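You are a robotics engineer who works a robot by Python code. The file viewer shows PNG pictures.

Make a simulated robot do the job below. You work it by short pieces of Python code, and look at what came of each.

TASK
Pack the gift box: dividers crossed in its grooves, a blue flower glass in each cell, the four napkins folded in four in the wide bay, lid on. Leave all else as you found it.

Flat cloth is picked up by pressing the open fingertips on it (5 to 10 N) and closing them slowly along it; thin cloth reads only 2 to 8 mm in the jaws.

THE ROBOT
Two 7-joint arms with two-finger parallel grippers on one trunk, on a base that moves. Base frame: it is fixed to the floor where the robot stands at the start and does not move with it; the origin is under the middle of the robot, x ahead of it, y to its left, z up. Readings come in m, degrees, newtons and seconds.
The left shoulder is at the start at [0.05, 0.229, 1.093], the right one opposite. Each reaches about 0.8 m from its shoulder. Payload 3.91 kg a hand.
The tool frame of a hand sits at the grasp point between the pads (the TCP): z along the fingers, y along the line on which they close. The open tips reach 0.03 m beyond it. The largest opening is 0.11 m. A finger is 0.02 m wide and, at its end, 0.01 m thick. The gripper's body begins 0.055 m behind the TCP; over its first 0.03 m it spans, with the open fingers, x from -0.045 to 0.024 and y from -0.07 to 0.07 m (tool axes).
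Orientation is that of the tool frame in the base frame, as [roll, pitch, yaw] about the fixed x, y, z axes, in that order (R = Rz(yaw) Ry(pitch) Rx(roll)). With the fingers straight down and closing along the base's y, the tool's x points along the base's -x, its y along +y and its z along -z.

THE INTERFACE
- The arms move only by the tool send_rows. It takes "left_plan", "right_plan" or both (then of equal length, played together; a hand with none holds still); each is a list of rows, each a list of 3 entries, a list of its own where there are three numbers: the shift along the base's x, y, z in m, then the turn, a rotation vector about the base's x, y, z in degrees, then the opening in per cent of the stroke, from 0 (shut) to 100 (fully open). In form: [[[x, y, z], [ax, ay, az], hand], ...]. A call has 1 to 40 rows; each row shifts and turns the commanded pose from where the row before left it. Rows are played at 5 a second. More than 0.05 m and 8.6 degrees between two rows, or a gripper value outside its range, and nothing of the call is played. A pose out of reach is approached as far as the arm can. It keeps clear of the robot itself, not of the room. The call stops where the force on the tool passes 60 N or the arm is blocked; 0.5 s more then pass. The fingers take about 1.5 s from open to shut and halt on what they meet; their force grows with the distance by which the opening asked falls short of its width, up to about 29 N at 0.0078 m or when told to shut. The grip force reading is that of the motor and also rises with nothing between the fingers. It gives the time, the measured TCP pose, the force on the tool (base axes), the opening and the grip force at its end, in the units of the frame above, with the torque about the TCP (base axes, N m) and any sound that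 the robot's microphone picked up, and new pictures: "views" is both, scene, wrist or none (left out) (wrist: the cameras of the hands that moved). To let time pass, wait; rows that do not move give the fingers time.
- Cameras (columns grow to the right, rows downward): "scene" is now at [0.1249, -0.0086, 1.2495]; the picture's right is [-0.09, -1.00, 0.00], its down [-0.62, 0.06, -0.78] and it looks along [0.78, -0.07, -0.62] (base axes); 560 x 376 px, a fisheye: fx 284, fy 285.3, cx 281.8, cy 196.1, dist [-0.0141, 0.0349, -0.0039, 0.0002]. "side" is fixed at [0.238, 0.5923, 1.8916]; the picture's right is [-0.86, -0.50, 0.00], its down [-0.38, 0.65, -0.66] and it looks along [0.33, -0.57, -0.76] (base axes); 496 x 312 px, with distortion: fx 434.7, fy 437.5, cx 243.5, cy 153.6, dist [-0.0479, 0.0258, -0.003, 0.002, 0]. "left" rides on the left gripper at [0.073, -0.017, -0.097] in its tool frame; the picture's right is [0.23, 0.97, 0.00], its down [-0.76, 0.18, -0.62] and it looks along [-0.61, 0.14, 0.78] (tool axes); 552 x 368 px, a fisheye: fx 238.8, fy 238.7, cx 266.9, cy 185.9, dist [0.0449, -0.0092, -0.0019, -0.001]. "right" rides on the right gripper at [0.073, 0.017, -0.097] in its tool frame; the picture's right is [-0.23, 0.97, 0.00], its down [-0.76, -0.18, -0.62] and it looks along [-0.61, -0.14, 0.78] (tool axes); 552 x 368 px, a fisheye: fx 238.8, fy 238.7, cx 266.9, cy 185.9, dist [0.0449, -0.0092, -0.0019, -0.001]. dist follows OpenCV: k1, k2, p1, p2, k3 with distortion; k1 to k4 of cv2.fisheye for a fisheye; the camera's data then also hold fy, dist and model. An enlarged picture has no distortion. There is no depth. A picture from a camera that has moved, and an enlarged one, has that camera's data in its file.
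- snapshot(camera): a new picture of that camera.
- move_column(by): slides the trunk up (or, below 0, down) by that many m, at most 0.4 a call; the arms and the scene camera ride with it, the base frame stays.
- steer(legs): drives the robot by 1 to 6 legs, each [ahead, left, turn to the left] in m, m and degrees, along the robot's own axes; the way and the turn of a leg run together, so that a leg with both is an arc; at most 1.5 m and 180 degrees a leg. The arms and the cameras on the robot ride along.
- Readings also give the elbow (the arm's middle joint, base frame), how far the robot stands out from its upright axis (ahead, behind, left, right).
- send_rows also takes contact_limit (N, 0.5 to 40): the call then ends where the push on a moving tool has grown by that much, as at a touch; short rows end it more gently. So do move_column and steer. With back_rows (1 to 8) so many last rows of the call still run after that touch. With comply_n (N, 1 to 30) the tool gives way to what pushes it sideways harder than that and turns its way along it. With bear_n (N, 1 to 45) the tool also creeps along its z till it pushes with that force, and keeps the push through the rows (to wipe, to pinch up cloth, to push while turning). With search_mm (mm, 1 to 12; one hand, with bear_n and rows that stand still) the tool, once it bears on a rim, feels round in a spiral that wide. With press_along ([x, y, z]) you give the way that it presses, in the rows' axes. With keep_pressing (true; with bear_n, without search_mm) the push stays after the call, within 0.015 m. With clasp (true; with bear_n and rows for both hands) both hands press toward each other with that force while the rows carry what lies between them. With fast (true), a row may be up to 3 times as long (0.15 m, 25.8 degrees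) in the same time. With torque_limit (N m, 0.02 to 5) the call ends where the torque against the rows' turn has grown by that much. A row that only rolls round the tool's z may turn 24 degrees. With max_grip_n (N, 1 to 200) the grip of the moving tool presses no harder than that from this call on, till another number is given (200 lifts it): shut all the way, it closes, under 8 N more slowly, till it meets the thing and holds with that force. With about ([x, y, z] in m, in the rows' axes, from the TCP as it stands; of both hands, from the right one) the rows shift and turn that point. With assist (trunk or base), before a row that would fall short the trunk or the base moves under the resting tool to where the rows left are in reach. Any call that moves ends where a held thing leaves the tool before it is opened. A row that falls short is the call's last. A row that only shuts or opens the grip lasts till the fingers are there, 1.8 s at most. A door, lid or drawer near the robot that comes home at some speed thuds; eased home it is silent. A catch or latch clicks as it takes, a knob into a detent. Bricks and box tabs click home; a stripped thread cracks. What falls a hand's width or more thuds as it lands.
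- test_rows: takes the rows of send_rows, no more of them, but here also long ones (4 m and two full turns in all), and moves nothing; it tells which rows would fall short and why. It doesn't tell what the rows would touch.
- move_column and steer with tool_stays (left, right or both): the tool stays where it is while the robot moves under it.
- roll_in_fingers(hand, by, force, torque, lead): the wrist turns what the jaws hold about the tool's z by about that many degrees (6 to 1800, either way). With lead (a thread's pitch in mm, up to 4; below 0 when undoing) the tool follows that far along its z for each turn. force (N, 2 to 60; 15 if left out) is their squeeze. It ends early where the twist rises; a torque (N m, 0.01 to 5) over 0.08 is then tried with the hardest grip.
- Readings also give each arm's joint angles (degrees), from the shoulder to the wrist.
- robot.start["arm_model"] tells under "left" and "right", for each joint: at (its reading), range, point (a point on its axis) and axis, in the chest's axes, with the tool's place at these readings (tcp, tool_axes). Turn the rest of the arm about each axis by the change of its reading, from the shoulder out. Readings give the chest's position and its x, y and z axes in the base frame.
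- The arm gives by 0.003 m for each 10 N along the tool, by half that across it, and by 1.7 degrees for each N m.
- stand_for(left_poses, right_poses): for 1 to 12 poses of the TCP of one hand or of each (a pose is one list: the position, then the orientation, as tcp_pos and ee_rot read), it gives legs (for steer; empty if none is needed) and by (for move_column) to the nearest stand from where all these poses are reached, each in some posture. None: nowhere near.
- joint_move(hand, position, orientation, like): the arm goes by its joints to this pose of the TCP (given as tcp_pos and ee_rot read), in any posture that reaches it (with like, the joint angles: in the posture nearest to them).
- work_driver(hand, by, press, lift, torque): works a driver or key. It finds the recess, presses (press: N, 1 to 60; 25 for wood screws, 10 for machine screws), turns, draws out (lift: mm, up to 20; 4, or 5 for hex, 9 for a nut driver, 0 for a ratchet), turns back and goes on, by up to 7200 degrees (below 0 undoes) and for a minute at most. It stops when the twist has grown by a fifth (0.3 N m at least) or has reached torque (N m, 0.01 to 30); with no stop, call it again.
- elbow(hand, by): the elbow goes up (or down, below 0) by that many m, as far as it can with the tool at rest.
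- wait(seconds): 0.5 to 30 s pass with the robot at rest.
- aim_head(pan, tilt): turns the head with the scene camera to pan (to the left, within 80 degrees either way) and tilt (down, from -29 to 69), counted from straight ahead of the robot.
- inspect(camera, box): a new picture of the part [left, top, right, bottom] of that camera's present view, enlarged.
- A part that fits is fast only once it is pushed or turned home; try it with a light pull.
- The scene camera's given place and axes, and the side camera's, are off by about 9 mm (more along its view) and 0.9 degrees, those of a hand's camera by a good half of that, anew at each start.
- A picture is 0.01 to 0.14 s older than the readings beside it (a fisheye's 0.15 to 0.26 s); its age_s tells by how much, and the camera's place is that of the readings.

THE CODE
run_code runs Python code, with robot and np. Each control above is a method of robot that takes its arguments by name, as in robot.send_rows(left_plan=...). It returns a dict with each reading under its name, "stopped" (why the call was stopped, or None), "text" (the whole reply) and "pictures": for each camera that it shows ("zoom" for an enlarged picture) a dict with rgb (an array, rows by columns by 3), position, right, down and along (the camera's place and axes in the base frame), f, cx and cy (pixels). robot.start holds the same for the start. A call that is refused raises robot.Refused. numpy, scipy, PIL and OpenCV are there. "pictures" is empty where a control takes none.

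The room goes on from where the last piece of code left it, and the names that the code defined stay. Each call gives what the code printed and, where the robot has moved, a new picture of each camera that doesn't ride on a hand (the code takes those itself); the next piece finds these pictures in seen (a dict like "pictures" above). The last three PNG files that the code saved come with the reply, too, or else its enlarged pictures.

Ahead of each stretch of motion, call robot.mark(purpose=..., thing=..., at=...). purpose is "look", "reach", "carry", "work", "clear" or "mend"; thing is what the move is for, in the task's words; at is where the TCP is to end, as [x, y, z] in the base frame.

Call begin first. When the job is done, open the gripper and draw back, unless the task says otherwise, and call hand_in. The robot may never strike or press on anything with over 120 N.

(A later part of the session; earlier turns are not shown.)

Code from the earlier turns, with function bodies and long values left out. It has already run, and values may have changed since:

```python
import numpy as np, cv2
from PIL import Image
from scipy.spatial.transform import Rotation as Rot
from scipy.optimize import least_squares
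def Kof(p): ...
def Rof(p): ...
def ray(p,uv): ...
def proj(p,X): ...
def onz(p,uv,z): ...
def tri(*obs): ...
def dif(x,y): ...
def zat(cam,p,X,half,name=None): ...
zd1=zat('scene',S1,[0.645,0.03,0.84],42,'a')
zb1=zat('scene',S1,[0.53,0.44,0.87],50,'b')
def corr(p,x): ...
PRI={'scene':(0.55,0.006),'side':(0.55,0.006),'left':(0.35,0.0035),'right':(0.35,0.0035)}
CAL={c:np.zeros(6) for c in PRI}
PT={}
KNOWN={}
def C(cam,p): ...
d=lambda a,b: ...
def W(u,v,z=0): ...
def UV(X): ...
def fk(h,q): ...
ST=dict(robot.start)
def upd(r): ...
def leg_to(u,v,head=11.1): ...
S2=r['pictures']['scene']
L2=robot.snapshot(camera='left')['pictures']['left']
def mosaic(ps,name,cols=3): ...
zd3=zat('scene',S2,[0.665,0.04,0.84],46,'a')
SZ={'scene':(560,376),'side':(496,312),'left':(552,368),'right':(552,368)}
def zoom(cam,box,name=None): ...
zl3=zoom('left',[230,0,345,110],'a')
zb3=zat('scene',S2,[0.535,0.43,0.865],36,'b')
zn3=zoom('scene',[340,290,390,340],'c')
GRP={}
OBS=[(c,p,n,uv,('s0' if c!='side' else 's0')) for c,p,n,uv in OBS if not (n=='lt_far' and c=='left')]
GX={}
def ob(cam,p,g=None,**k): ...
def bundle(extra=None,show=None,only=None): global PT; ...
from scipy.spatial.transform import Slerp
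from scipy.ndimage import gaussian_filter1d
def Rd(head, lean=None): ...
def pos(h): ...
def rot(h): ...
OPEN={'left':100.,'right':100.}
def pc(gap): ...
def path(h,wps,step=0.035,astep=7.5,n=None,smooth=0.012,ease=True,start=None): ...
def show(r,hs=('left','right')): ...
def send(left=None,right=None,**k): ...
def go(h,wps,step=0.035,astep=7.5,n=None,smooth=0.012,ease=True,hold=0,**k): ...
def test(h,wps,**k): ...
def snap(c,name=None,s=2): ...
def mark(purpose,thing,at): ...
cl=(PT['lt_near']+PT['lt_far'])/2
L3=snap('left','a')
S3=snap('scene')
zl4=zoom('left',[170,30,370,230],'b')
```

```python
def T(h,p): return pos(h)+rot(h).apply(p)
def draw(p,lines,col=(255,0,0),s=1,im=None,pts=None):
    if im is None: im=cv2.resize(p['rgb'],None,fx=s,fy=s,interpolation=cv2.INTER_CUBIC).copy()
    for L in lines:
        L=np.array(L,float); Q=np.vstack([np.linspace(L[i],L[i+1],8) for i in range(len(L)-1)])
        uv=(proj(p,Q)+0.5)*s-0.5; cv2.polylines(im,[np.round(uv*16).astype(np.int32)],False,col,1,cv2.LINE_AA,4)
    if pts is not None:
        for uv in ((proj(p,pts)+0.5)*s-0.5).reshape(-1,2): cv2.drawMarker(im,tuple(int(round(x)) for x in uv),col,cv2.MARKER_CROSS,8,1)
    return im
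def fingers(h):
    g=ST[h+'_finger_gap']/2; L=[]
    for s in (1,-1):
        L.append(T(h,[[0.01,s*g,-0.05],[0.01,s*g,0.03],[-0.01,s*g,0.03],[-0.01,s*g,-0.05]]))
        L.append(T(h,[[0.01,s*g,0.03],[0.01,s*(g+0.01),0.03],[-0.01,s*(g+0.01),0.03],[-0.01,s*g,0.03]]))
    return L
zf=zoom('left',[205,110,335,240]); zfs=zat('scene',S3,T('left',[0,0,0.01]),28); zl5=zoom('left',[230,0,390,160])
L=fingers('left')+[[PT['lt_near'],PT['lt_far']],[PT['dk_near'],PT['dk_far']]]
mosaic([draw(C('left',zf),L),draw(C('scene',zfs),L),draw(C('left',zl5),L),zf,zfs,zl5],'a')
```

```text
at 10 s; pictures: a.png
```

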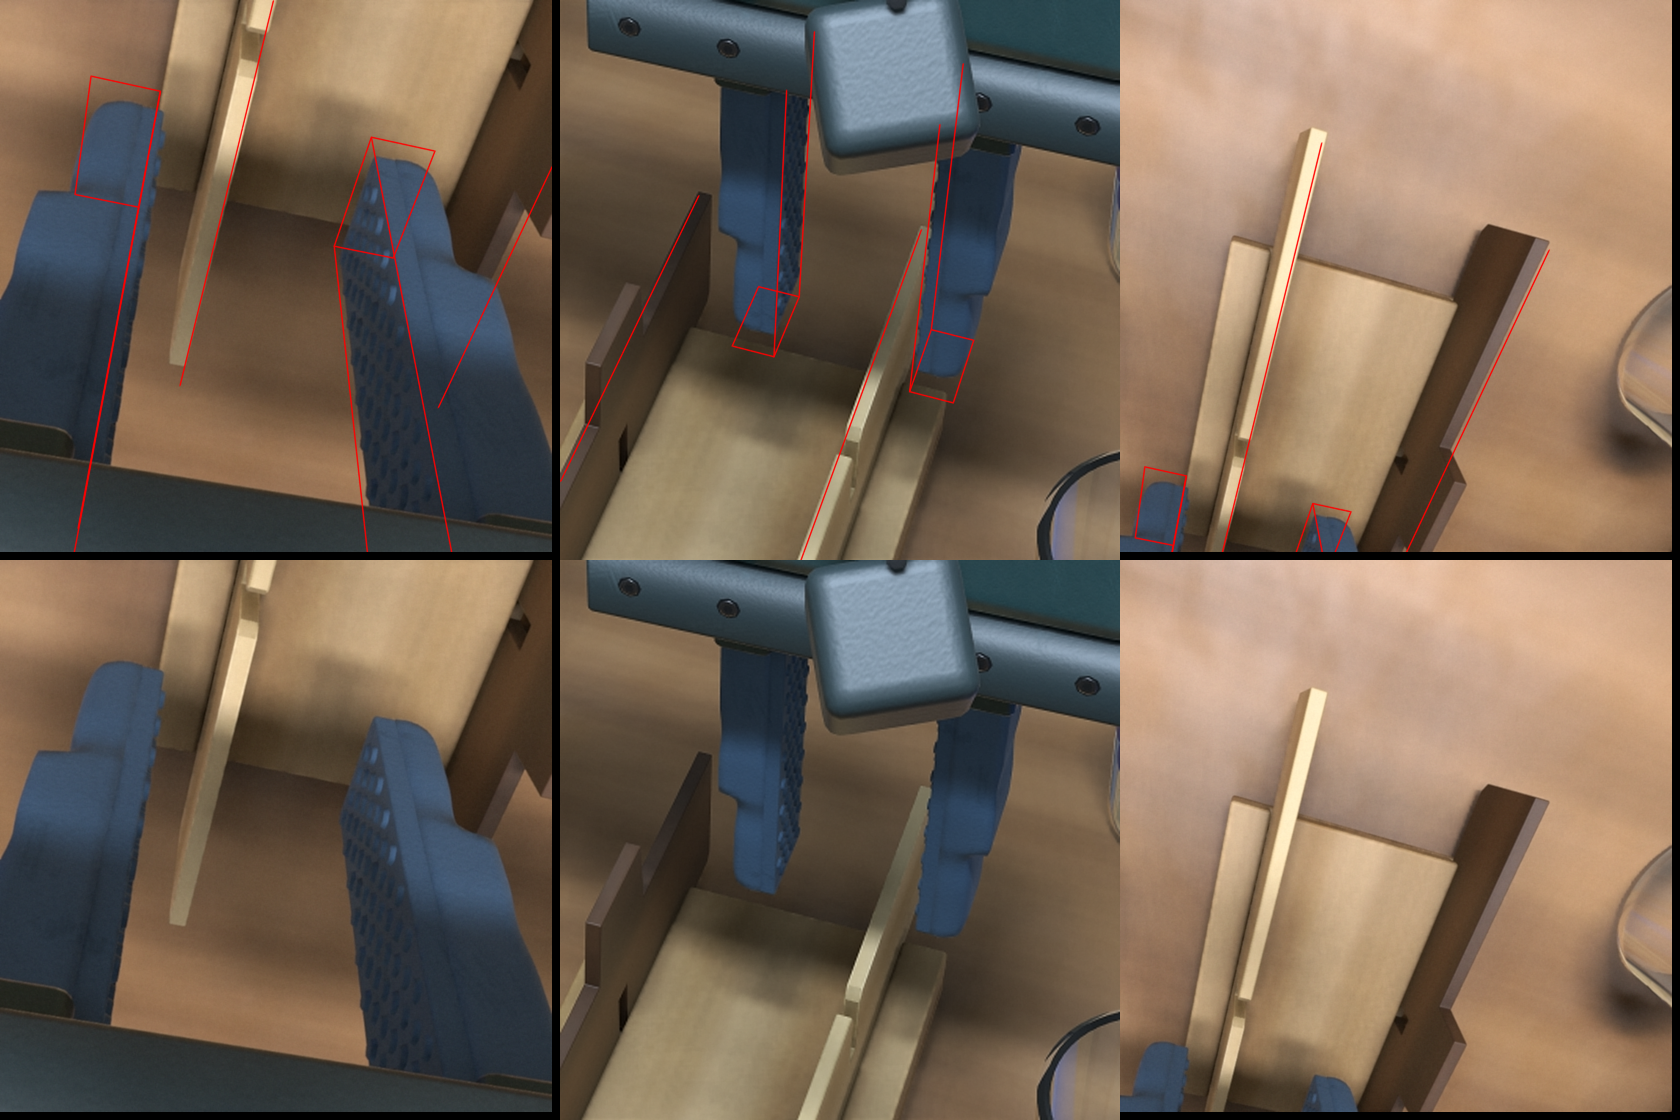

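```python
GRP['a2']=([0.15,0.15,0.15],[0.0012]*3,np.array([0.7,0.03,1.07]))
OBS=[(c,p,n,uv,('a2' if (c=='left' and g is None) else g)) for c,p,n,uv,g in OBS if not (n=='b_nr' and p is S2)]
g=ST['left_finger_gap']/2
KNOWN['f_m']=(T('left',[0.007,-g,0.03]),0.0007); KNOWN['f_p']=(T('left',[0.007,g,0.03]),0.0007)
ob('left',zf,f_m=(162,110),f_p=(375,157),lt_far=(177,365))
GRP['sc']=([0.1,0.1,0.1],[0.002]*3,np.array([0.7,0.03,1.07]))
ob('scene',zfs,f_p=(216,333),f_m=(357,372),g='sc')
R2=Rot.from_euler('xyz',[179.8,0,-169.0],degrees=True);P2=np.array([0.7038,0.0338,1.0727])
KNOWN['f2_m']=(P2+R2.apply([0.007,-0.055,0.03]),0.0007); KNOWN['f2_p']=(P2+R2.apply([0.007,0.055,0.03]),0.0007)
ob('left',L2,f2_m=(181.3,123.3),f2_p=(348.2,157.8))
ob('left',zl5,lt_near=(199,130),dk_near=(423,239),tab_near=(341,483),slot_n=(123,439))
ob('left',zl3,slot_n=(173,264),g='a2')
ob('scene',zd3,slot_n=(366,284))
ob('left',zl4,tab_far=(429,391),lt_far=(219,461))
ob('left',L3,g2=(158.5,77),g1=(457.5,118.5),n_fl=(142.5,191),b_fr=(430.5,221),knob=(446.5,294))
bundle(show=['lt','dk','tab','f','slot','g1','g2','g3','n_'])
for a,b in [('dk_near','dk_far'),('lt_near','lt_far')]: print(a,b,d(a,b))
cl=(PT['lt_near']+PT['lt_far'])/2; print(cl, rot('left').inv().apply(cl-pos('left')))
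```

```text
scene [ 0.307  -0.3061 -0.1609] [-0.0027  0.0058 -0.018 ]
side [ 0.6945 -0.0321  0.3693] [-0.0063  0.002  -0.0019]
left [ 0.4451  0.3705 -0.204 ] [ 0.      0.0045 -0.002 ]
right [ 0.0762 -0.4525 -0.0912] [-0.007  -0.0012  0.0018]
a2 [ 0.0563 -0.0279  0.0482] [ 0.0004 -0.0007 -0.0004]
s0 [-0.0257  0.0111  0.0458] [-0.0086  0.0039  0.0012]
sc [ 0.0099 -0.0096  0.0011] [0.0013 0.0027 0.001 ]
dk_far [0.7182 0.0896 0.8527] [ 0.722  -0.0503] [0.3, 0.4, 0.4, 0.1, 0.3]
dk_nb [0.5773 0.0543 0.8153] [ 0.5769 -0.0578] [1.1, 1.4]
dk_near [0.5775 0.0537 0.8523] [ 0.5771 -0.0584] [0.8, 1.4, 0.3, 0.8, 1.0, 0.7]
f2_m [ 0.7076 -0.0212  1.0426] [ 0.6903 -0.157 ] [0.6]
f2_p [0.6865 0.0864 1.0428] [ 0.6903 -0.0473] [0.3]
f_m [ 0.6612 -0.0036  0.8947] [ 0.6481 -0.1308] [0.4, 1.2]
f_p [0.6531 0.0285 0.8952] [ 0.6464 -0.0978] [0.3, 1.0]
g1 [0.572  0.1434 0.8715] [0.5889 0.0306] [0.2, 0.4, 1.7, 0.3, 0.5]
g2 [ 0.6579 -0.0701  0.8737] [ 0.6321 -0.1954] [0.9, 1.1, 0.6, 1.1]
g3 [ 0.8128 -0.0223  0.8741] [ 0.7933 -0.1784] [0.4, 0.4, 0.7]
lt_far [0.7408 0.0317 0.8517] [ 0.7331 -0.1116] [0.7, 0.8, 1.2, 0.8, 0.8, 0.9]
lt_nb [ 0.5869 -0.0071  0.8126] [ 0.5746 -0.12  ] [0.3, 0.5]
lt_near [ 0.5857 -0.0075  0.8515] [ 0.5733 -0.1201] [0.4, 0.6, 0.4]
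n_fl [ 0.8332 -0.0796  0.808 ] [ 0.8022 -0.2385] [0.3, 0.5, 0.4, 0.6, 0.5]
n_fr [ 0.8814 -0.3282  0.8064] [ 0.8017 -0.4917] [0.6, 0.2, 0.4]
n_nl [ 0.5815 -0.1228  0.807 ] [ 0.547  -0.2325] [0.2, 0.5, 1.6, 0.3]
n_nr [ 0.6311 -0.3771  0.8024] [ 0.5467 -0.4915] [0.8, 0.7, 0.6, 0.4, 0.5]
slot_n [0.6585 0.0109 0.8522] [ 0.6483 -0.1161] [1.3, 0.4, 0.9]
tab_far [0.6617 0.0753 0.8729] [ 0.6638 -0.0535] [1.0, 0.7, 0.7, 0.4, 0.4, 0.3]
tab_near [0.6344 0.0684 0.8727] [ 0.6357 -0.055 ] [1.0, 0.5, 0.5, 0.6, 0.5, 0.3]
dk_near dk_far (np.float64(0.14520809474444848), np.float64(14.313985586683133))
lt_near lt_far (np.float64(0.1600066922956654), np.float64(14.161917329208096))
[0.6633 0.0121 0.8516] [ 0.0013 -0.0017  0.0734]
at 10 s; pictures: none, as the robot has not moved
```

```python
mark('reach','light divider',[cl[0],cl[1],0.863])
go('left',[([cl[0],cl[1],0.863],Rd(14.2),pc(0.022))],step=0.02)
zl6=zoom('left',[200,0,420,220],'a'); zl6b=zoom('left',[215,110,335,230],'b'); L4=snap('left')
L=fingers('left')+[[PT['lt_near'],PT['lt_far']],[PT['dk_near'],PT['dk_far']]]
mosaic([draw(C('left',zl6),L),draw(C('left',zl6b),L)],'c',2)
```

```text
t 11.6 stopped: None
left [0.6643 0.0126 0.8665] [ 0.6543 -0.1155] [180.0, -0.1, -165.5] F [-0.1, 2.2, 7.7] T [0.1, 0.0, -0.06] gap 0.0213 1.1 q [99.3, 33.9, -108.1, 107.4, -86.2, 75.5, -105.0]
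  > left joints allow a turn about the tool's z of: [60.0, -290.0]
at 12 s; pictures: scene, side, a.png, b.png, c.png
```

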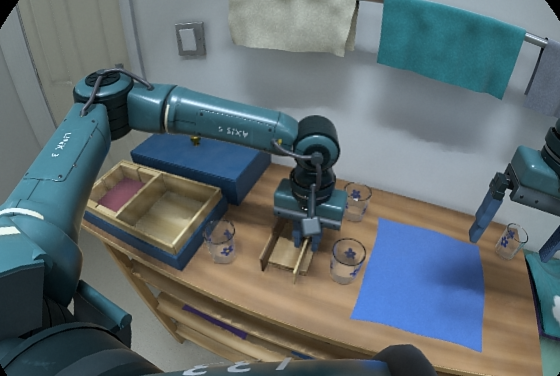

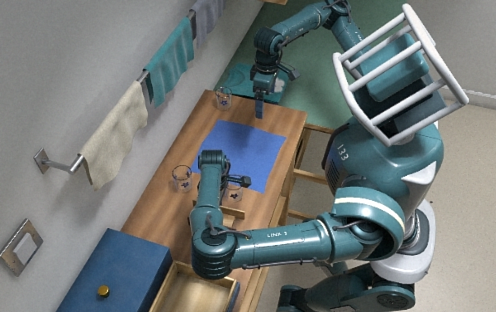

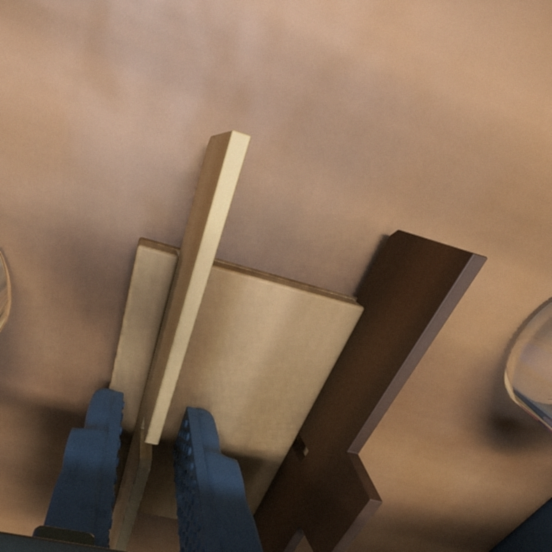

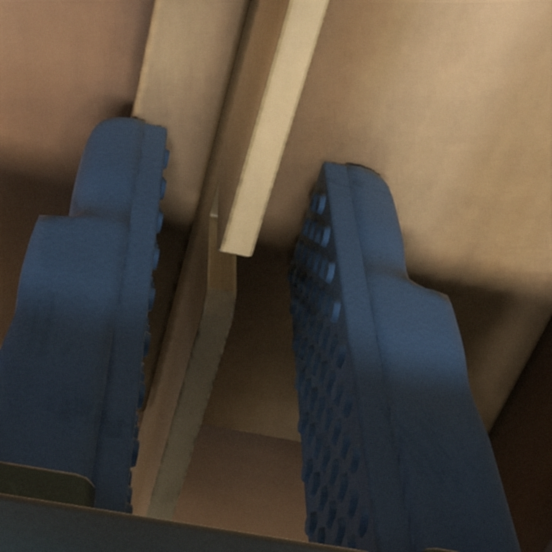

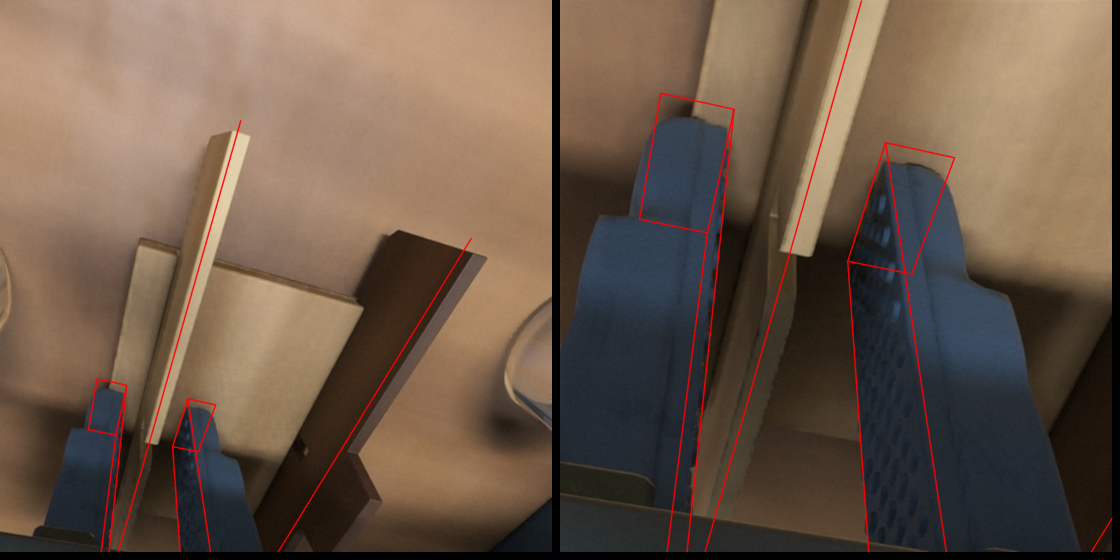

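```python
GRP['a4']=([0.1]*3,[0.0007]*3,pos('left'))
ob('left',zl6,lt_near=(241,133),dk_near=(480,255),tab_near=(375,501),rk_a=(363,306),rk_nr=(140,241),g='a4')
ob('left',zl6b,slot_n=(236,253),g='a4')
ob('left',zl5,rk_a=(335,302),rk_nr=(113,240))
ob('left',zl3,rk_a=(372,127),rk_nr=(152,73),g='a2')
ob('scene',zd3,rk_a=(141,411),rk_nr=(368,477))
def ex(P): return [(P['rk_a'][2]-0.8365)/0.0007,(P['rk_nr'][2]-0.8365)/0.0007,(P['n_fl'][2]-P['n_nl'][2])/0.001,(P['n_fl'][2]-P['n_nr'][2])/0.001,(P['n_fl'][2]-P['n_fr'][2])/0.001]
bundle(show=['lt','dk','tab','f','slot','g1','g2','g3','n_','rk'])
bundle(extra=ex,show=['lt','dk','tab','f','slot','g1','g2','g3','n_','rk','b_'])
for a,b in [('dk_near','dk_far'),('lt_near','lt_far')]: print(a,b,d(a,b))
cl=(PT['lt_near']+PT['lt_far'])/2; print(cl, rot('left').inv().apply(cl-pos('left')))
```

```text
scene [ 0.364  -0.2613 -0.2003] [-0.003   0.006  -0.0171]
side [ 0.7063 -0.0017  0.3786] [-0.0065  0.0021 -0.0003]
left [ 0.4008  0.3265 -0.2284] [ 0.0001  0.0043 -0.002 ]
right [ 0.0563 -0.4264 -0.0923] [-0.0065 -0.001   0.0017]
a2 [0.0382 0.0138 0.0289] [ 0.0001 -0.0009 -0.0003]
a4 [-0.0178 -0.035   0.0595] [-0.0024 -0.0005 -0.0056]
s0 [-0.0297  0.0243  0.0378] [-0.0081  0.0035  0.0012]
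sc [ 0.0097 -0.0078  0.001 ] [0.001  0.0026 0.0008]
dk_far [0.7178 0.0891 0.8538] [ 0.7215 -0.0507] [0.4, 0.4, 0.4, 0.2, 0.2]
dk_nb [0.5774 0.054  0.8163] [ 0.577  -0.0582] [1.1, 1.5]
dk_near [0.5776 0.0534 0.8533] [ 0.5771 -0.0588] [1.0, 1.2, 0.4, 0.9, 1.2, 0.5, 0.6]
f2_m [ 0.7076 -0.0212  1.0426] [ 0.6903 -0.157 ] [0.6]
f2_p [0.6865 0.0864 1.0428] [ 0.6903 -0.0473] [0.3]
f_m [ 0.6612 -0.0036  0.8947] [ 0.6481 -0.1308] [0.4, 1.2]
f_p [0.6531 0.0285 0.8952] [ 0.6464 -0.0978] [0.3, 0.9]
g1 [0.5721 0.1427 0.8721] [0.5889 0.0299] [0.2, 0.4, 1.6, 0.2, 0.6]
g2 [ 0.6575 -0.0699  0.8747] [ 0.6318 -0.1952] [0.9, 1.2, 0.7, 1.3]
g3 [ 0.812  -0.0225  0.8754] [ 0.7925 -0.1784] [0.4, 0.4, 0.7]
lt_far [0.7402 0.0313 0.8528] [ 0.7324 -0.1118] [0.9, 0.7, 1.5, 1.0, 1.0, 1.1]
lt_nb [ 0.587  -0.0073  0.8137] [ 0.5746 -0.1202] [0.2, 0.3]
lt_near [ 0.5858 -0.0076  0.8525] [ 0.5734 -0.1202] [0.4, 0.6, 0.3, 0.1]
n_fl [ 0.8321 -0.0795  0.8096] [ 0.8013 -0.2382] [0.3, 0.5, 0.4, 0.6, 0.6]
n_fr [ 0.88   -0.3273  0.8083] [ 0.8005 -0.4906] [0.6, 0.2, 0.4]
n_nl [ 0.5816 -0.1225  0.8083] [ 0.5471 -0.2322] [0.1, 0.4, 1.6, 0.2]
n_nr [ 0.6305 -0.3759  0.8042] [ 0.5464 -0.4903] [0.8, 0.7, 0.5, 0.5, 0.6]
rk_a [0.5992 0.055  0.8222] [ 0.5986 -0.0614] [0.5, 1.0, 0.5, 0.1]
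rk_fl [0.6937 0.0982 0.822 ] [ 0.6996 -0.0372] [0.2, 0.7, 1.2, 0.9]
rk_nl [0.5946 0.0735 0.8227] [ 0.5976 -0.0424] [3.1, 2.3, 0.5, 0.9, 0.9]
rk_nr [ 0.6167 -0.0153  0.8234] [ 0.6022 -0.1337] [1.3, 0.7, 1.0, 0.7]
slot_n [0.6581 0.0105 0.854 ] [ 0.6479 -0.1164] [1.1, 0.4, 1.3, 0.4]
tab_far [0.6614 0.0749 0.8739] [ 0.6635 -0.0539] [0.9, 0.7, 0.9, 0.5, 0.3, 0.3]
tab_near [0.6344 0.068  0.8736] [ 0.6356 -0.0554] [1.1, 0.4, 0.5, 0.6, 0.9, 0.8, 1.1]
scene [ 0.282  -0.2425 -0.2329] [-0.003   0.0017 -0.0195]
side [0.6795 0.2145 0.2811] [-0.0053 -0.0003  0.0053]
left [ 0.7874  0.2761 -0.2371] [ 0.0003  0.0072 -0.0093]
right [-0.0426 -0.3476 -0.1105] [-0.0047  0.0001  0.0006]
a2 [0.0374 0.0014 0.0338] [ 0.0001 -0.0012 -0.0013]
a4 [-0.0099 -0.0356  0.0705] [-0.0029 -0.0008 -0.0038]
s0 [-0.0449  0.0466  0.0353] [-0.0041  0.001   0.0015]
sc [0.0062 0.0111 0.0026] [-0.0019  0.0014 -0.0004]
b_fl [0.594  0.5316 0.8831] [0.6853 0.4073] [0.6, 0.9, 0.8, 0.2, 0.2]
b_fr [0.6618 0.2195 0.8796] [0.6916 0.088 ] [0.7, 0.2, 1.2, 0.3, 0.6, 1.2]
b_nl [0.4305 0.5008 0.882 ] [0.5188 0.4086] [0.3, 1.1, 0.2]
b_nr [0.4951 0.1849 0.8829] [0.5214 0.0862] [0.3, 2.2, 1.7, 0.5]
dk_far [0.7126 0.0857 0.8642] [ 0.7158 -0.0531] [0.4, 0.4, 0.4, 0.4, 0.1]
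dk_nb [0.5746 0.0511 0.8274] [ 0.5737 -0.0605] [1.2, 1.6]
dk_near [0.5747 0.0505 0.8641] [ 0.5737 -0.0611] [1.2, 0.9, 0.6, 0.9, 1.7, 0.6, 0.9]
f2_m [ 0.7078 -0.0221  1.0428] [ 0.6903 -0.158 ] [1.7]
f2_p [0.6862 0.0873 1.0432] [ 0.6902 -0.0465] [1.6]
f_m [ 0.6614 -0.004   0.895 ] [ 0.6482 -0.1313] [0.7, 0.5]
f_p [0.653  0.0292 0.8955] [ 0.6465 -0.0971] [0.9, 0.8]
g1 [0.5695 0.1385 0.882 ] [0.5855 0.0263] [0.2, 0.3, 1.4, 0.1, 0.6]
g2 [ 0.6533 -0.0707  0.8852] [ 0.6275 -0.1952] [0.7, 1.2, 0.8, 1.5]
g3 [ 0.8055 -0.0242  0.8855] [ 0.7857 -0.1788] [0.5, 0.3, 0.6]
lt_far [0.7345 0.0288 0.863 ] [ 0.7263 -0.1132] [1.4, 0.4, 2.5, 1.5, 2.0, 1.8]
lt_nb [ 0.5841 -0.0092  0.8249] [ 0.5714 -0.1215] [0.1, 0.2]
lt_near [ 0.5827 -0.0094  0.8632] [ 0.57   -0.1214] [0.6, 0.9, 0.4, 0.4]
n_fl [ 0.8254 -0.0806  0.8199] [ 0.7944 -0.238 ] [0.3, 0.9, 0.5, 0.3, 1.0]
n_fr [ 0.8719 -0.3244  0.82  ] [ 0.7931 -0.4862] [0.4, 0.2, 0.5]
n_nl [ 0.5787 -0.1227  0.8199] [ 0.5442 -0.2318] [0.2, 0.2, 1.0, 0.1]
n_nr [ 0.6236 -0.3693  0.8197] [ 0.5409 -0.4825] [0.6, 0.6, 0.4, 0.7, 0.8]
rk_a [0.5956 0.0514 0.8353] [ 0.5943 -0.0642] [0.4, 1.3, 1.3, 1.3]
rk_fl [0.6888 0.0946 0.8328] [ 0.6941 -0.0398] [0.1, 0.6, 1.1, 1.0]
rk_nl [0.5912 0.0702 0.834 ] [ 0.5936 -0.045 ] [3.3, 2.0, 0.5, 1.4, 0.9]
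rk_nr [ 0.6127 -0.0172  0.836 ] [ 0.5979 -0.1348] [1.1, 1.1, 1.2, 0.8]
slot_n [0.6537 0.0083 0.8649] [ 0.6431 -0.1177] [0.9, 0.1, 1.1, 0.4]
tab_far [0.6573 0.0717 0.884 ] [ 0.6588 -0.0562] [0.9, 0.7, 1.2, 0.6, 0.4, 0.9]
tab_near [0.6306 0.0649 0.8839] [ 0.6313 -0.0577] [1.3, 0.3, 0.8, 0.8, 1.1, 1.2, 1.1]
dk_near dk_far (np.float64(0.14237938353073232), np.float64(14.312153964519325))
lt_near lt_far (np.float64(0.1564470667578228), np.float64(14.125860160007166))
[0.6586 0.0097 0.8631] [ 0.0062 -0.0014  0.0034]
at 12 s; pictures: none, as the robot has not moved
```

```python
GRP['a3']=([0.2]*3,[0.002,0.002,0.006],np.array([0.6638,0.0142,0.925]))
GRP['sc']=([0.1]*3,[0.002,0.002,0.006],np.array([0.6638,0.0142,0.925]))
OBS=[(c,p,n,uv,('a3' if (c=='left' and g is None and not n.startswith('f')) else (None if g=='a4' else g))) for c,p,n,uv,g in OBS]
bundle(extra=ex,show=['lt','dk','tab','f','slot','g','n_','rk','b_','c'])
for a,b in [('dk_near','dk_far'),('lt_near','lt_far'),('b_nr','b_fr'),('b_nl','b_fl')]: print(a,b,d(a,b))
cl=(PT['lt_near']+PT['lt_far'])/2; print(cl, rot('left').inv().apply(cl-pos('left')))
```

```text
scene [ 0.2885 -0.1035 -0.2744] [-0.0029 -0.0008 -0.0126]
side [0.6562 0.1086 0.3934] [-0.0039 -0.0006  0.0122]
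left [ 0.2479  0.1022 -0.31  ] [ 0.0008  0.0047 -0.0054]
right [-0.114  -0.1935 -0.1239] [-0.0026  0.0011  0.0008]
a2 [0.0476 0.0035 0.0477] [ 0.0006 -0.0007  0.0006]
a3 [ 0.1444 -0.0709  0.0879] [0.002  0.0002 0.0054]
s0 [-0.0181  0.0131  0.0915] [-0.0007  0.0005  0.0006]
sc [-0.0024  0.0007  0.0053] [-0.0021  0.0017 -0.0056]
b_fl [0.5985 0.5267 0.8837] [0.6887 0.4017] [0.6, 0.9, 0.8, 0.2, 0.2]
b_fr [0.665  0.2184 0.8815] [0.6946 0.0863] [0.3, 0.1, 1.1, 0.3, 0.5, 0.8]
b_nl [0.4365 0.4959 0.8827] [0.5238 0.4026] [0.2, 0.2, 0.0]
b_nr [0.5004 0.184  0.8837] [0.5265 0.0843] [0.1, 1.8, 2.0, 0.2]
c_fl [0.5857 0.5161 0.8408] [0.6741 0.3936] [0.3, 0.3]
cl_fl [0.5825 0.513  0.8824] [0.6703 0.3912] [0.8, 0.9]
cr_br [0.8284 0.0477 1.1414] [ 0.8221 -0.1127] [1.0, 1.0]
cr_tr [0.8415 0.0385 1.2586] [ 0.8332 -0.1242] [0.1, 0.1]
dk_far [0.7157 0.0861 0.8657] [ 0.7189 -0.0533] [0.3, 0.2, 0.5, 0.1, 0.2]
dk_nb [0.5788 0.0517 0.8296] [ 0.5779 -0.0607] [1.0, 1.2]
dk_near [0.5791 0.0513 0.8652] [ 0.5781 -0.0611] [0.5, 0.8, 0.1, 0.7, 1.2, 0.7, 0.8]
f2_m [ 0.7077 -0.0216  1.0427] [ 0.6903 -0.1575] [0.7]
f2_p [0.6863 0.0868 1.043 ] [ 0.6902 -0.047 ] [0.5]
f_m [ 0.6612 -0.0037  0.8949] [ 0.6481 -0.1309] [0.5, 0.4]
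f_p [0.653  0.0287 0.8953] [ 0.6463 -0.0976] [0.6, 0.6]
g1 [0.5736 0.138  0.8837] [0.5894 0.025 ] [0.3, 0.6, 1.3, 0.3, 0.4]
g2 [ 0.6567 -0.0688  0.8871] [ 0.6311 -0.1939] [0.8, 0.9, 0.6, 1.1]
g3 [ 0.8077 -0.0227  0.887 ] [ 0.7883 -0.1778] [0.6, 0.3, 0.7]
gf_l [0.6033 0.4569 0.8771] [0.68   0.3322] [0.5, 0.6]
gf_r [0.5978 0.4449 0.8811] [0.6723 0.3214] [0.5, 0.6]
gfb [0.5997 0.454  0.8411] [0.6759 0.3301] [0.2, 0.3]
gl_f [0.5216 0.5008 0.8824] [0.6083 0.391 ] [0.3, 0.3]
gl_n [0.5177 0.5031 0.8802] [0.6049 0.394 ] [0.2, 0.2]
glb_f [0.5227 0.5012 0.8437] [0.6094 0.3912] [0.2, 0.3]
glb_n [0.5177 0.5015 0.8417] [0.6046 0.3925] [0.1, 0.1]
gn_l [0.4686 0.4287 0.8795] [0.5424 0.3304] [0.3, 0.4]
gn_r [0.4681 0.4206 0.8812] [0.5404 0.3226] [0.3, 0.3]
lt_far [0.7377 0.0298 0.8653] [ 0.7296 -0.1127] [0.3, 0.7, 0.7, 0.5, 0.4, 0.6]
lt_nb [ 0.588  -0.0079  0.8273] [ 0.5755 -0.121 ] [0.5, 0.6]
lt_near [ 0.587  -0.0081  0.8648] [ 0.5744 -0.1209] [0.2, 0.4, 0.3, 0.3]
n_fl [ 0.8283 -0.0786  0.8223] [ 0.7977 -0.2366] [0.5, 0.6, 0.4, 0.6, 0.4]
n_fr [ 0.8739 -0.32    0.8224] [ 0.7959 -0.4823] [0.4, 0.2, 0.6]
n_nl [ 0.5826 -0.1201  0.8223] [ 0.5486 -0.23  ] [0.3, 0.5, 0.9, 0.2]
n_nr [ 0.6276 -0.3642  0.8221] [ 0.5457 -0.4782] [0.5, 0.4, 0.6, 0.8, 0.6]
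rk_a [0.6001 0.0526 0.8357] [ 0.599  -0.0639] [0.3, 0.7, 1.0, 0.8]
rk_fl [0.6923 0.0949 0.8347] [ 0.6977 -0.0402] [0.1, 0.6, 1.0, 0.9]
rk_nl [0.5956 0.0708 0.8355] [ 0.5981 -0.0452] [3.0, 2.1, 0.7, 0.8, 0.9]
rk_nr [ 0.6171 -0.0156  0.8364] [ 0.6026 -0.1341] [1.5, 0.5, 1.1, 0.6]
slot_n [0.6575 0.0096 0.8655] [ 0.6471 -0.1171] [1.5, 0.4, 0.9, 0.1]
tab_far [0.6606 0.0723 0.8855] [ 0.6622 -0.0563] [0.9, 0.7, 0.5, 0.5, 0.2, 0.5]
tab_near [0.6343 0.0656 0.885 ] [ 0.635  -0.0578] [0.7, 0.6, 0.3, 0.7, 1.0, 0.4, 1.2]
dk_near dk_far (np.float64(0.1409965871897917), np.float64(14.272705254748432))
lt_near lt_far (np.float64(0.15539409704024887), np.float64(14.119537320725426))
b_nr b_fr (np.float64(0.16810399022079792), np.float64(11.795903945144223))
b_nl b_fl (np.float64(0.1648644483975613), np.float64(10.783439247289078))
[0.6623 0.0109 0.8651] [ 0.0024 -0.0012  0.0014]
at 12 s; pictures: none, as the robot has not moved
```

```python
Z=[0,0,0]
r=send(left=[[[-0.001,-0.0012,0.007],Z,pc(0.018)],[Z,Z,0],[Z,Z,0],[Z,Z,0]])
zl7=zoom('left',[200,0,420,220]); zl7b=zoom('left',[215,110,335,230])
L=fingers('left')+[[PT['lt_near'],PT['lt_far']],[PT['dk_near'],PT['dk_far']]]
mosaic([draw(C('left',zl7),L),draw(C('left',zl7b),L)],'c',2)
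```

```text
t 12.7 stopped: None
left [0.662  0.0111 0.8704] [ 0.6518 -0.1166] [180.0, 0.0, -165.6] F [0.1, -0.1, -0.2] T [-0.04, 0.01, -0.01] gap 0.0036 28.8 q [99.8, 34.0, -107.8, 108.1, -85.9, 75.9, -104.5]
  > left_mean force: [0.12, -0.1, -0.09]
  > right_mean force: [0.43, 0.14, -0.02]
  > left joints allow a turn about the tool's z of: [60.0, -290.0]
at 13 s; pictures: scene, side, c.png
```

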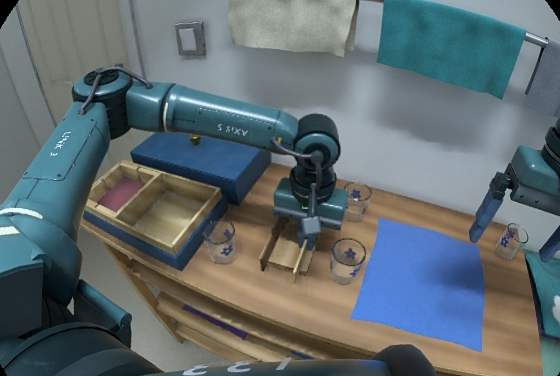

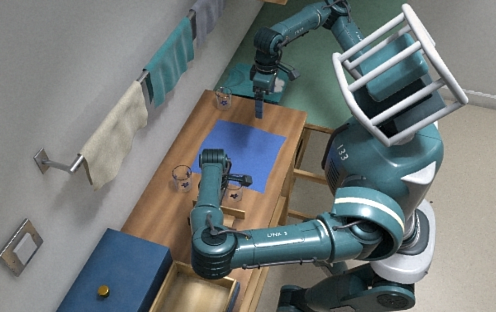

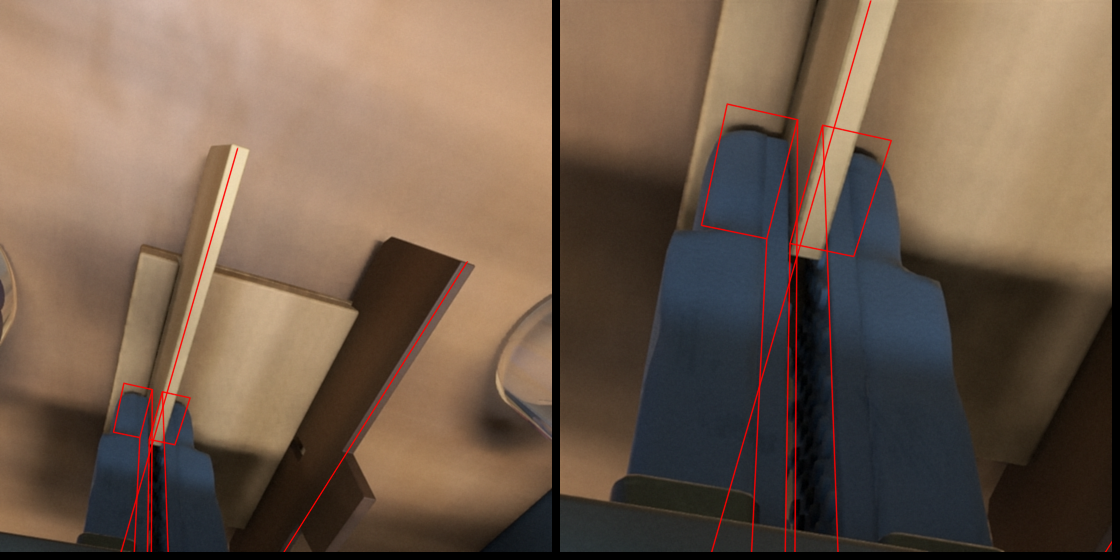

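```python
p0=pos('left'); cb=W(0.6085,0.3265)
mark('carry','light divider',[cb[0],cb[1],0.885])
go('left',[(p0+[0,0,0.04],None,0),(p0+[-0.005,0.02,0.10]),(cb+[0.01,-0.08,0.97],Rd(11.7)),(cb+[0,0,0.955],Rd(11.7))],hold=2)
L5=snap('left','a'); zl8=zoom('left',[170,0,400,230],'b'); zs8=zat('scene',snap('scene'),cb+[0,0,0.9],42,'c')
```

```text
Traceback (most recent call last):
  File "code30", line 4, in <module>
    go('left',[(p0+[0,0,0.04],None,0),(p0+[-0.005,0.02,0.10]),(cb+[0.01,-0.08,0.97],Rd(11.7)),(cb+[0,0,0.955],Rd(11.7))],hold=2)
    ~~^^^^^^^^^^^^^^^^^^^^^^^^^^^^^^^^^^^^^^^^^^^^^^^^^^^^^^^^^^^^^^^^^^^^^^^^^^^^^^^^^^^^^^^^^^^^^^^^^^^^^^^^^^^^^^^^^^^^^^^^^^
  File "code23", line 42, in go
    rows=path(h,wps,step,astep,n,smooth,ease); rows+=[[[0,0,0],[0,0,0],rows[-1][2]]]*hold
  File "code23", line 16, in path
    P=np.array(P); cost=[max(np.linalg.norm(P[i+1]-P[i])/step,np.degrees((Rs[i+1]*Rs[i].inv()).magnitude())/astep,abs(G[i+1]-G[i])/25,1e-3) for i in range(len(P)-1)]
ValueError: setting an array element with a sequence. The requested array has an inhomogeneous shape after 1 dimensions. The detected shape was (5,) + inhomogeneous part.
at 13 s; pictures: none, as the robot has not moved
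```

```python
_path=path
def path(h,wps,*a,**k): return _path(h,[(w,) if isinstance(w,np.ndarray) else w for w in wps],*a,**k)
go('left',[(p0+[0,0,0.04],None,0),(p0+[-0.005,0.02,0.10]),(cb+[0.01,-0.08,0.97],Rd(11.7)),(cb+[0,0,0.955],Rd(11.7))],hold=2)
L5=snap('left','a'); zl8=zoom('left',[170,0,400,230],'b'); zs8=zat('scene',snap('scene'),cb+[0,0,0.9],42,'c')
```

```text
t 16.7 stopped: None
left [0.5395 0.4029 0.962 ] [0.607  0.2915] [179.9, -0.2, -168.4] F [0.1, 0.1, -0.1] T [-0.02, 0.0, 0.01] gap 0.0036 29.7 q [110.1, 87.5, -100.4, 94.1, -88.5, 99.9, -173.0]
  > left hand out of reach, approached as far as the arm can: row 18 (row 18: joint 7 at its end (1 is at the shoulder); short by 0.017 m and 0.0 degrees)
  > left joints allow a turn about the tool's z of: [0.0, -340.0]
at 17 s; pictures: scene, side, a.png, b.png, c.png
```

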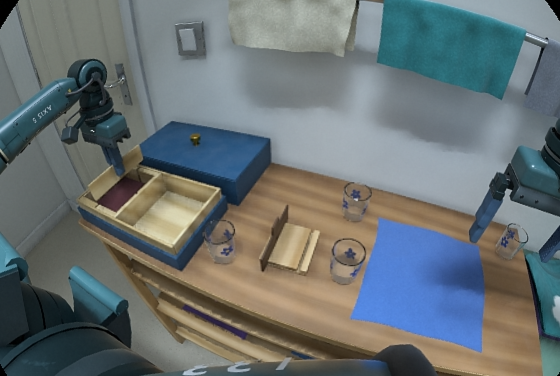

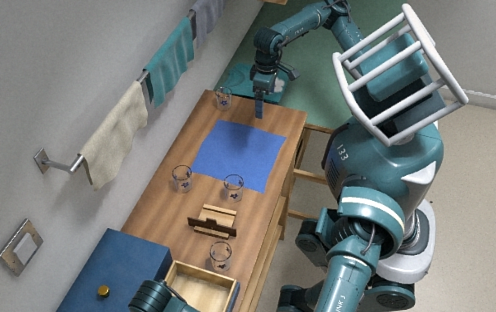

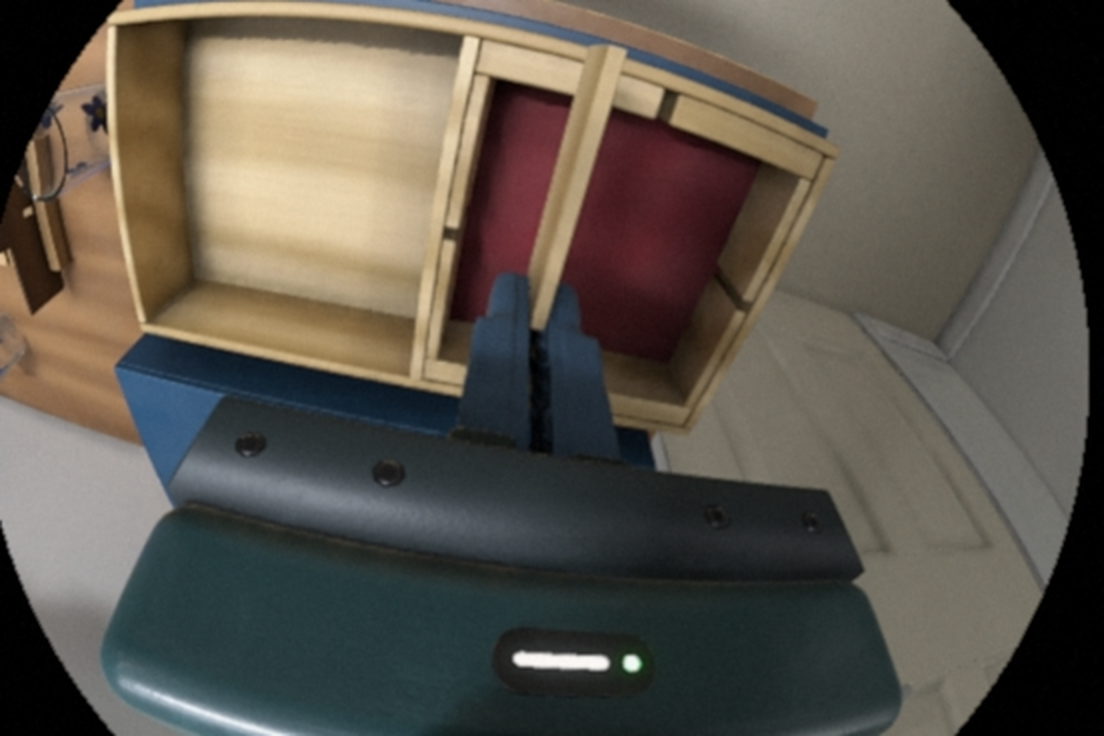

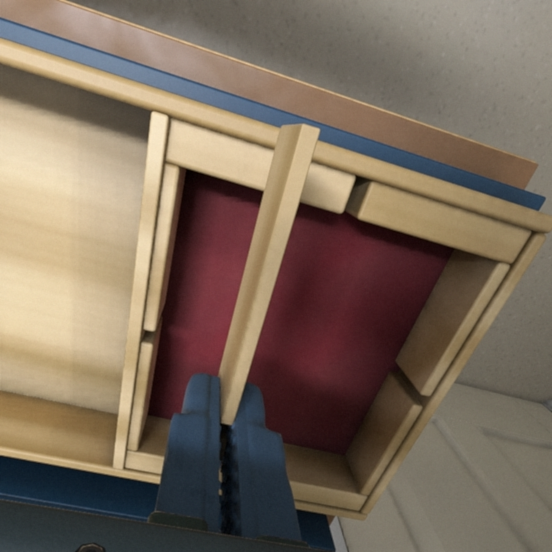

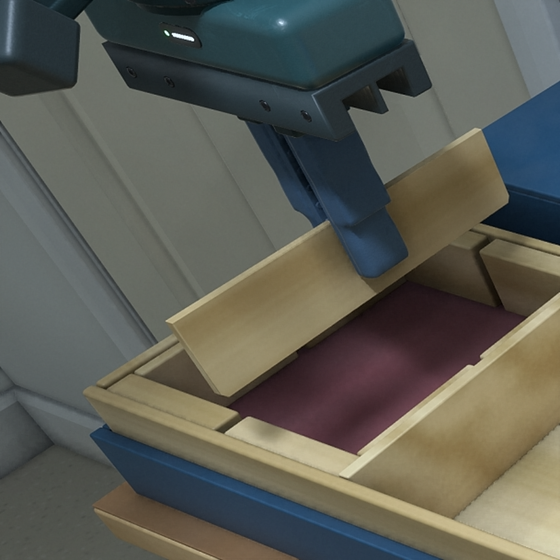

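```python
P5=(pos('left'),rot('left'))
r=upd(robot.steer(legs=[[0,0.08,0]],tool_stays='left')); show(r); print(ST['robot x, y, heading'])
test('left',[(cb+[0,0,0.945],Rd(11.7)),(cb+[0,0.01,0.88],Rd(9))])
```

```text
t 19.0 stopped: None
left [0.5402 0.4013 0.9621] [0.6074 0.2898] [179.8, -0.2, -168.0] F [0.1, 0.2, -0.2] T [-0.04, 0.02, 0.0] gap 0.0036 29.8 q [108.1, 84.7, -98.4, 106.8, -85.7, 99.0, -156.9]
right [ 0.6603 -0.2087  1.0411] [ 0.6078 -0.3319] [179.9, 0.2, -169.1] F [0.2, -0.2, -0.5] T [0.02, 0.01, 0.01] gap 0.11 0.0 q [115.4, 48.5, -93.0, 115.8, -68.0, 97.0, -111.6]
[0.2527, -0.1084, 10.9]
every row is in reach
at 19 s; pictures: scene, side
```

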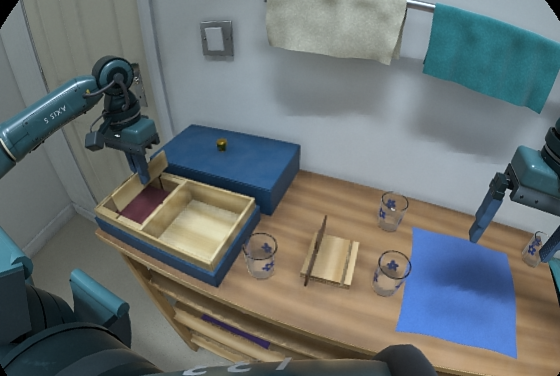

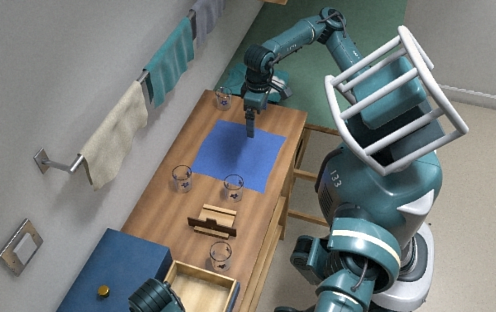

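```python
P6=(pos('left'),rot('left')); L6=snap('left')
zg1=zoom('left',[215,5,425,215]); zg2=zoom('left',[285,10,375,100]); zg3=zoom('left',[180,110,360,230])
Image.fromarray(cv2.resize(zg1['rgb'],None,fx=2,fy=2,interpolation=cv2.INTER_CUBIC)).save('a.png')
Image.fromarray(zg2['rgb']).save('b.png'); Image.fromarray(zg3['rgb']).save('c.png')
```

```text
at 19 s; pictures: a.png, b.png, c.png
```

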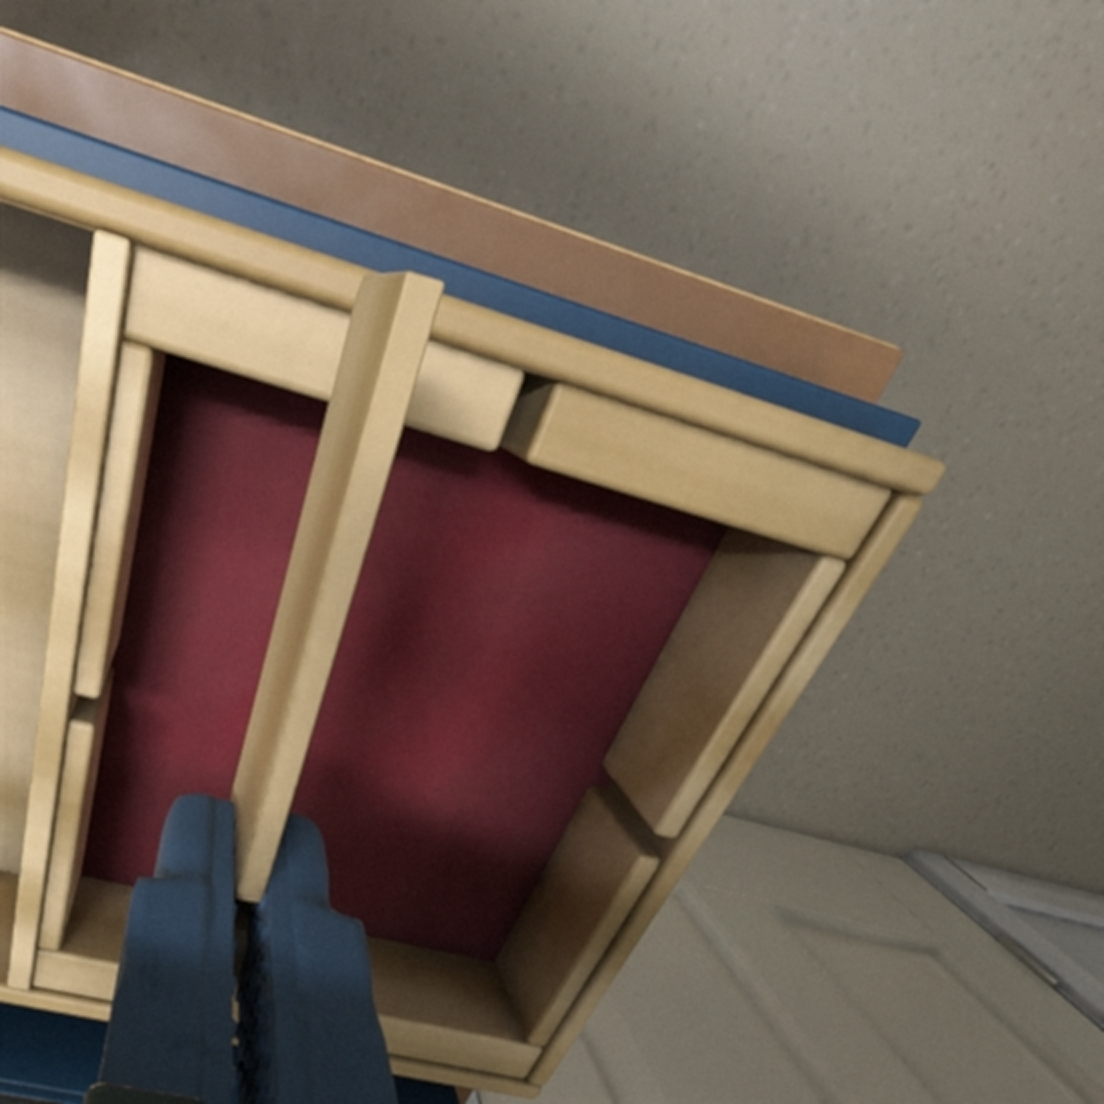

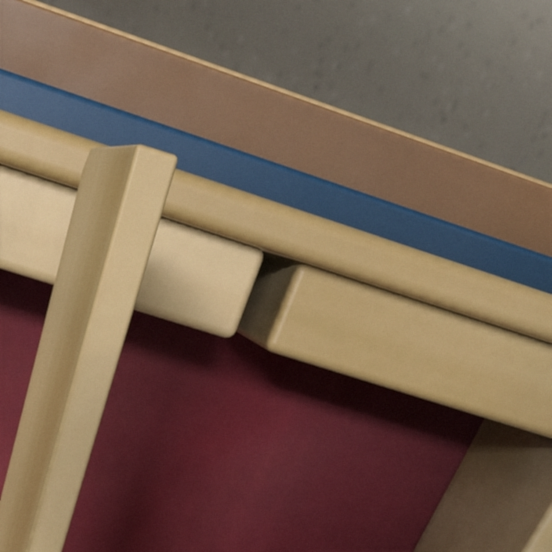

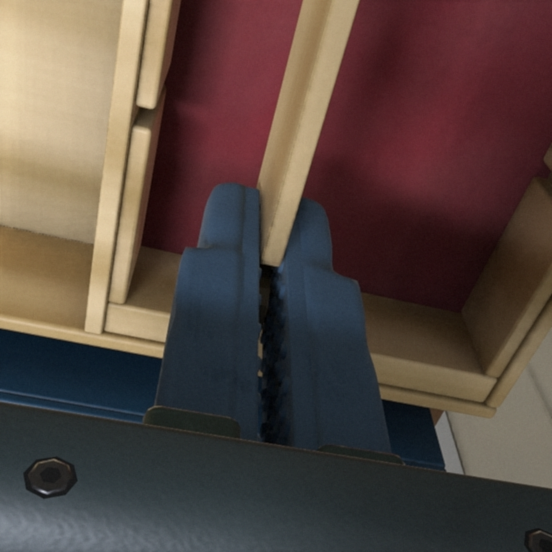

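```python
def h2(uv): return (np.array(uv,float)+0.5)/2-0.5
pts=dict(Ln_r=(132,243),Ln_l=(892,490),Lf_l=(540,1073),Lf_r=(33,980),Gn_r=(525,372),Gn_l=(556,383),Gn_r2=(496,449),Gn_l2=(531,465),Gl_n=(668,838),Gl_f=(653,857),Gr_n=(88,697),Gr_f=(82,721),b_nl=(944,467),b_fl=(537,1096))
for zz in (0.881,0.885):
    Q={n:UV(onz(C('left',zg1),h2(uv),zz)) for n,uv in pts.items()}
    for n in Q: print(n,Q[n])
    print('near',np.degrees(np.arctan2(*(Q['Ln_l']-Q['Ln_r'])[[1,0]])),'left',np.degrees(np.arctan2(*(Q['Lf_l']-Q['Ln_l'])[[1,0]])),'right',np.degrees(np.arctan2(*(Q['Lf_r']-Q['Ln_r'])[[1,0]])),'far',np.degrees(np.arctan2(*(Q['Lf_l']-Q['Lf_r'])[[1,0]])))
    print('centre',(Q['Ln_l']+Q['Ln_r']+Q['Lf_l']+Q['Lf_r'])/4)
zt=pos('left')[2]-0.0053
for uv in [(409,271),(443,281),(237,899),(262,903)]:
    X=onz(C('left',zg1),h2(uv),zt); print(rot('left').inv().apply(X-pos('left')))
X=onz(C('left',zg1),h2((369,276)),zt-0.035); print(rot('left').inv().apply(X-pos('left')))
```

```text
Ln_r [0.5332 0.2534 0.881 ]
Ln_l [0.5331 0.3968 0.881 ]
Lf_l [0.6874 0.4007 0.881 ]
Lf_r [0.6892 0.2538 0.881 ]
Gn_r [0.5333 0.3225 0.881 ]
Gn_l [0.5335 0.3285 0.881 ]
Gn_r2 [0.5453 0.3225 0.881 ]
Gn_l2 [0.546  0.3298 0.881 ]
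Gl_n [0.609  0.3955 0.881 ]
Gl_f [0.6145 0.3948 0.881 ]
Gr_n [0.6091 0.2571 0.881 ]
Gr_f [0.6147 0.2566 0.881 ]
b_nl [0.5275 0.4036 0.881 ]
b_fl [0.6964 0.4041 0.881 ]
near 90.041745900201 left 1.4461422917377966 right 0.16241211986158932 far 90.68776482776123
centre [0.6107 0.3262 0.881 ]
Ln_r [0.5332 0.2538 0.885 ]
Ln_l [0.5331 0.3942 0.885 ]
Lf_l [0.6841 0.398  0.885 ]
Lf_r [0.6859 0.2542 0.885 ]
Gn_r [0.5334 0.3214 0.885 ]
Gn_l [0.5335 0.3272 0.885 ]
Gn_r2 [0.545  0.3214 0.885 ]
Gn_l2 [0.5458 0.3285 0.885 ]
Gl_n [0.6074 0.3929 0.885 ]
Gl_f [0.6128 0.3922 0.885 ]
Gr_n [0.6075 0.2574 0.885 ]
Gr_f [0.613  0.2569 0.885 ]
b_nl [0.5277 0.4007 0.885 ]
b_fl [0.6929 0.4013 0.885 ]
near 90.04174590020102 left 1.4461422917378204 right 0.16241211986157703 far 90.6877648277612
centre [0.6091 0.325  0.885 ]
[ 0.0781 -0.0012  0.0056]
[0.0782 0.0023 0.0056]
[ 0.0039 -0.001   0.0053]
[0.0041 0.0028 0.0053]
[ 0.078  -0.0012  0.0406]
at 19 s; pictures: none, as the robot has not moved
```

```python
cb=W(0.6112,0.3256)
go('left',[(cb+[0,0,0.94],Rd(11.6)),(cb+[0,0,0.932],Rd(11.6))],step=0.02,hold=2)
P7=(pos('left'),rot('left')); L7=snap('left'); S7=snap('scene')
zg4=zoom('left',[170,0,400,230]); zg5=zoom('left',[260,0,330,70]); zs9=zat('scene',S7,cb+[0,0,0.89],42)
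zs10=zat('scene',S7,W(0.68,0.326,0.89),16); zs11=zat('scene',S7,W(0.54,0.326,0.89),16)
Image.fromarray(cv2.resize(zg4['rgb'],None,fx=2,fy=2,interpolation=cv2.INTER_CUBIC)).save('a.png')
mosaic([zg5,zs9,zs10,zs11],'b',2)
```

```text
t 20.3 stopped: None
left [0.5369 0.4381 0.9313] [0.6112 0.3265] [179.9, -0.3, -168.4] F [0.0, 0.1, 0.0] T [-0.02, 0.01, 0.0] gap 0.0036 29.3 q [104.3, 86.5, -99.9, 101.6, -88.3, 94.4, -164.5]
  > left_mean force: [0.22, 0.27, -0.08]
  > right_mean force: [0.13, -0.02, -0.28]
  > left joints allow a turn about the tool's z of: [0.0, -330.0]
at 20 s; pictures: scene, side, a.png, b.png
```

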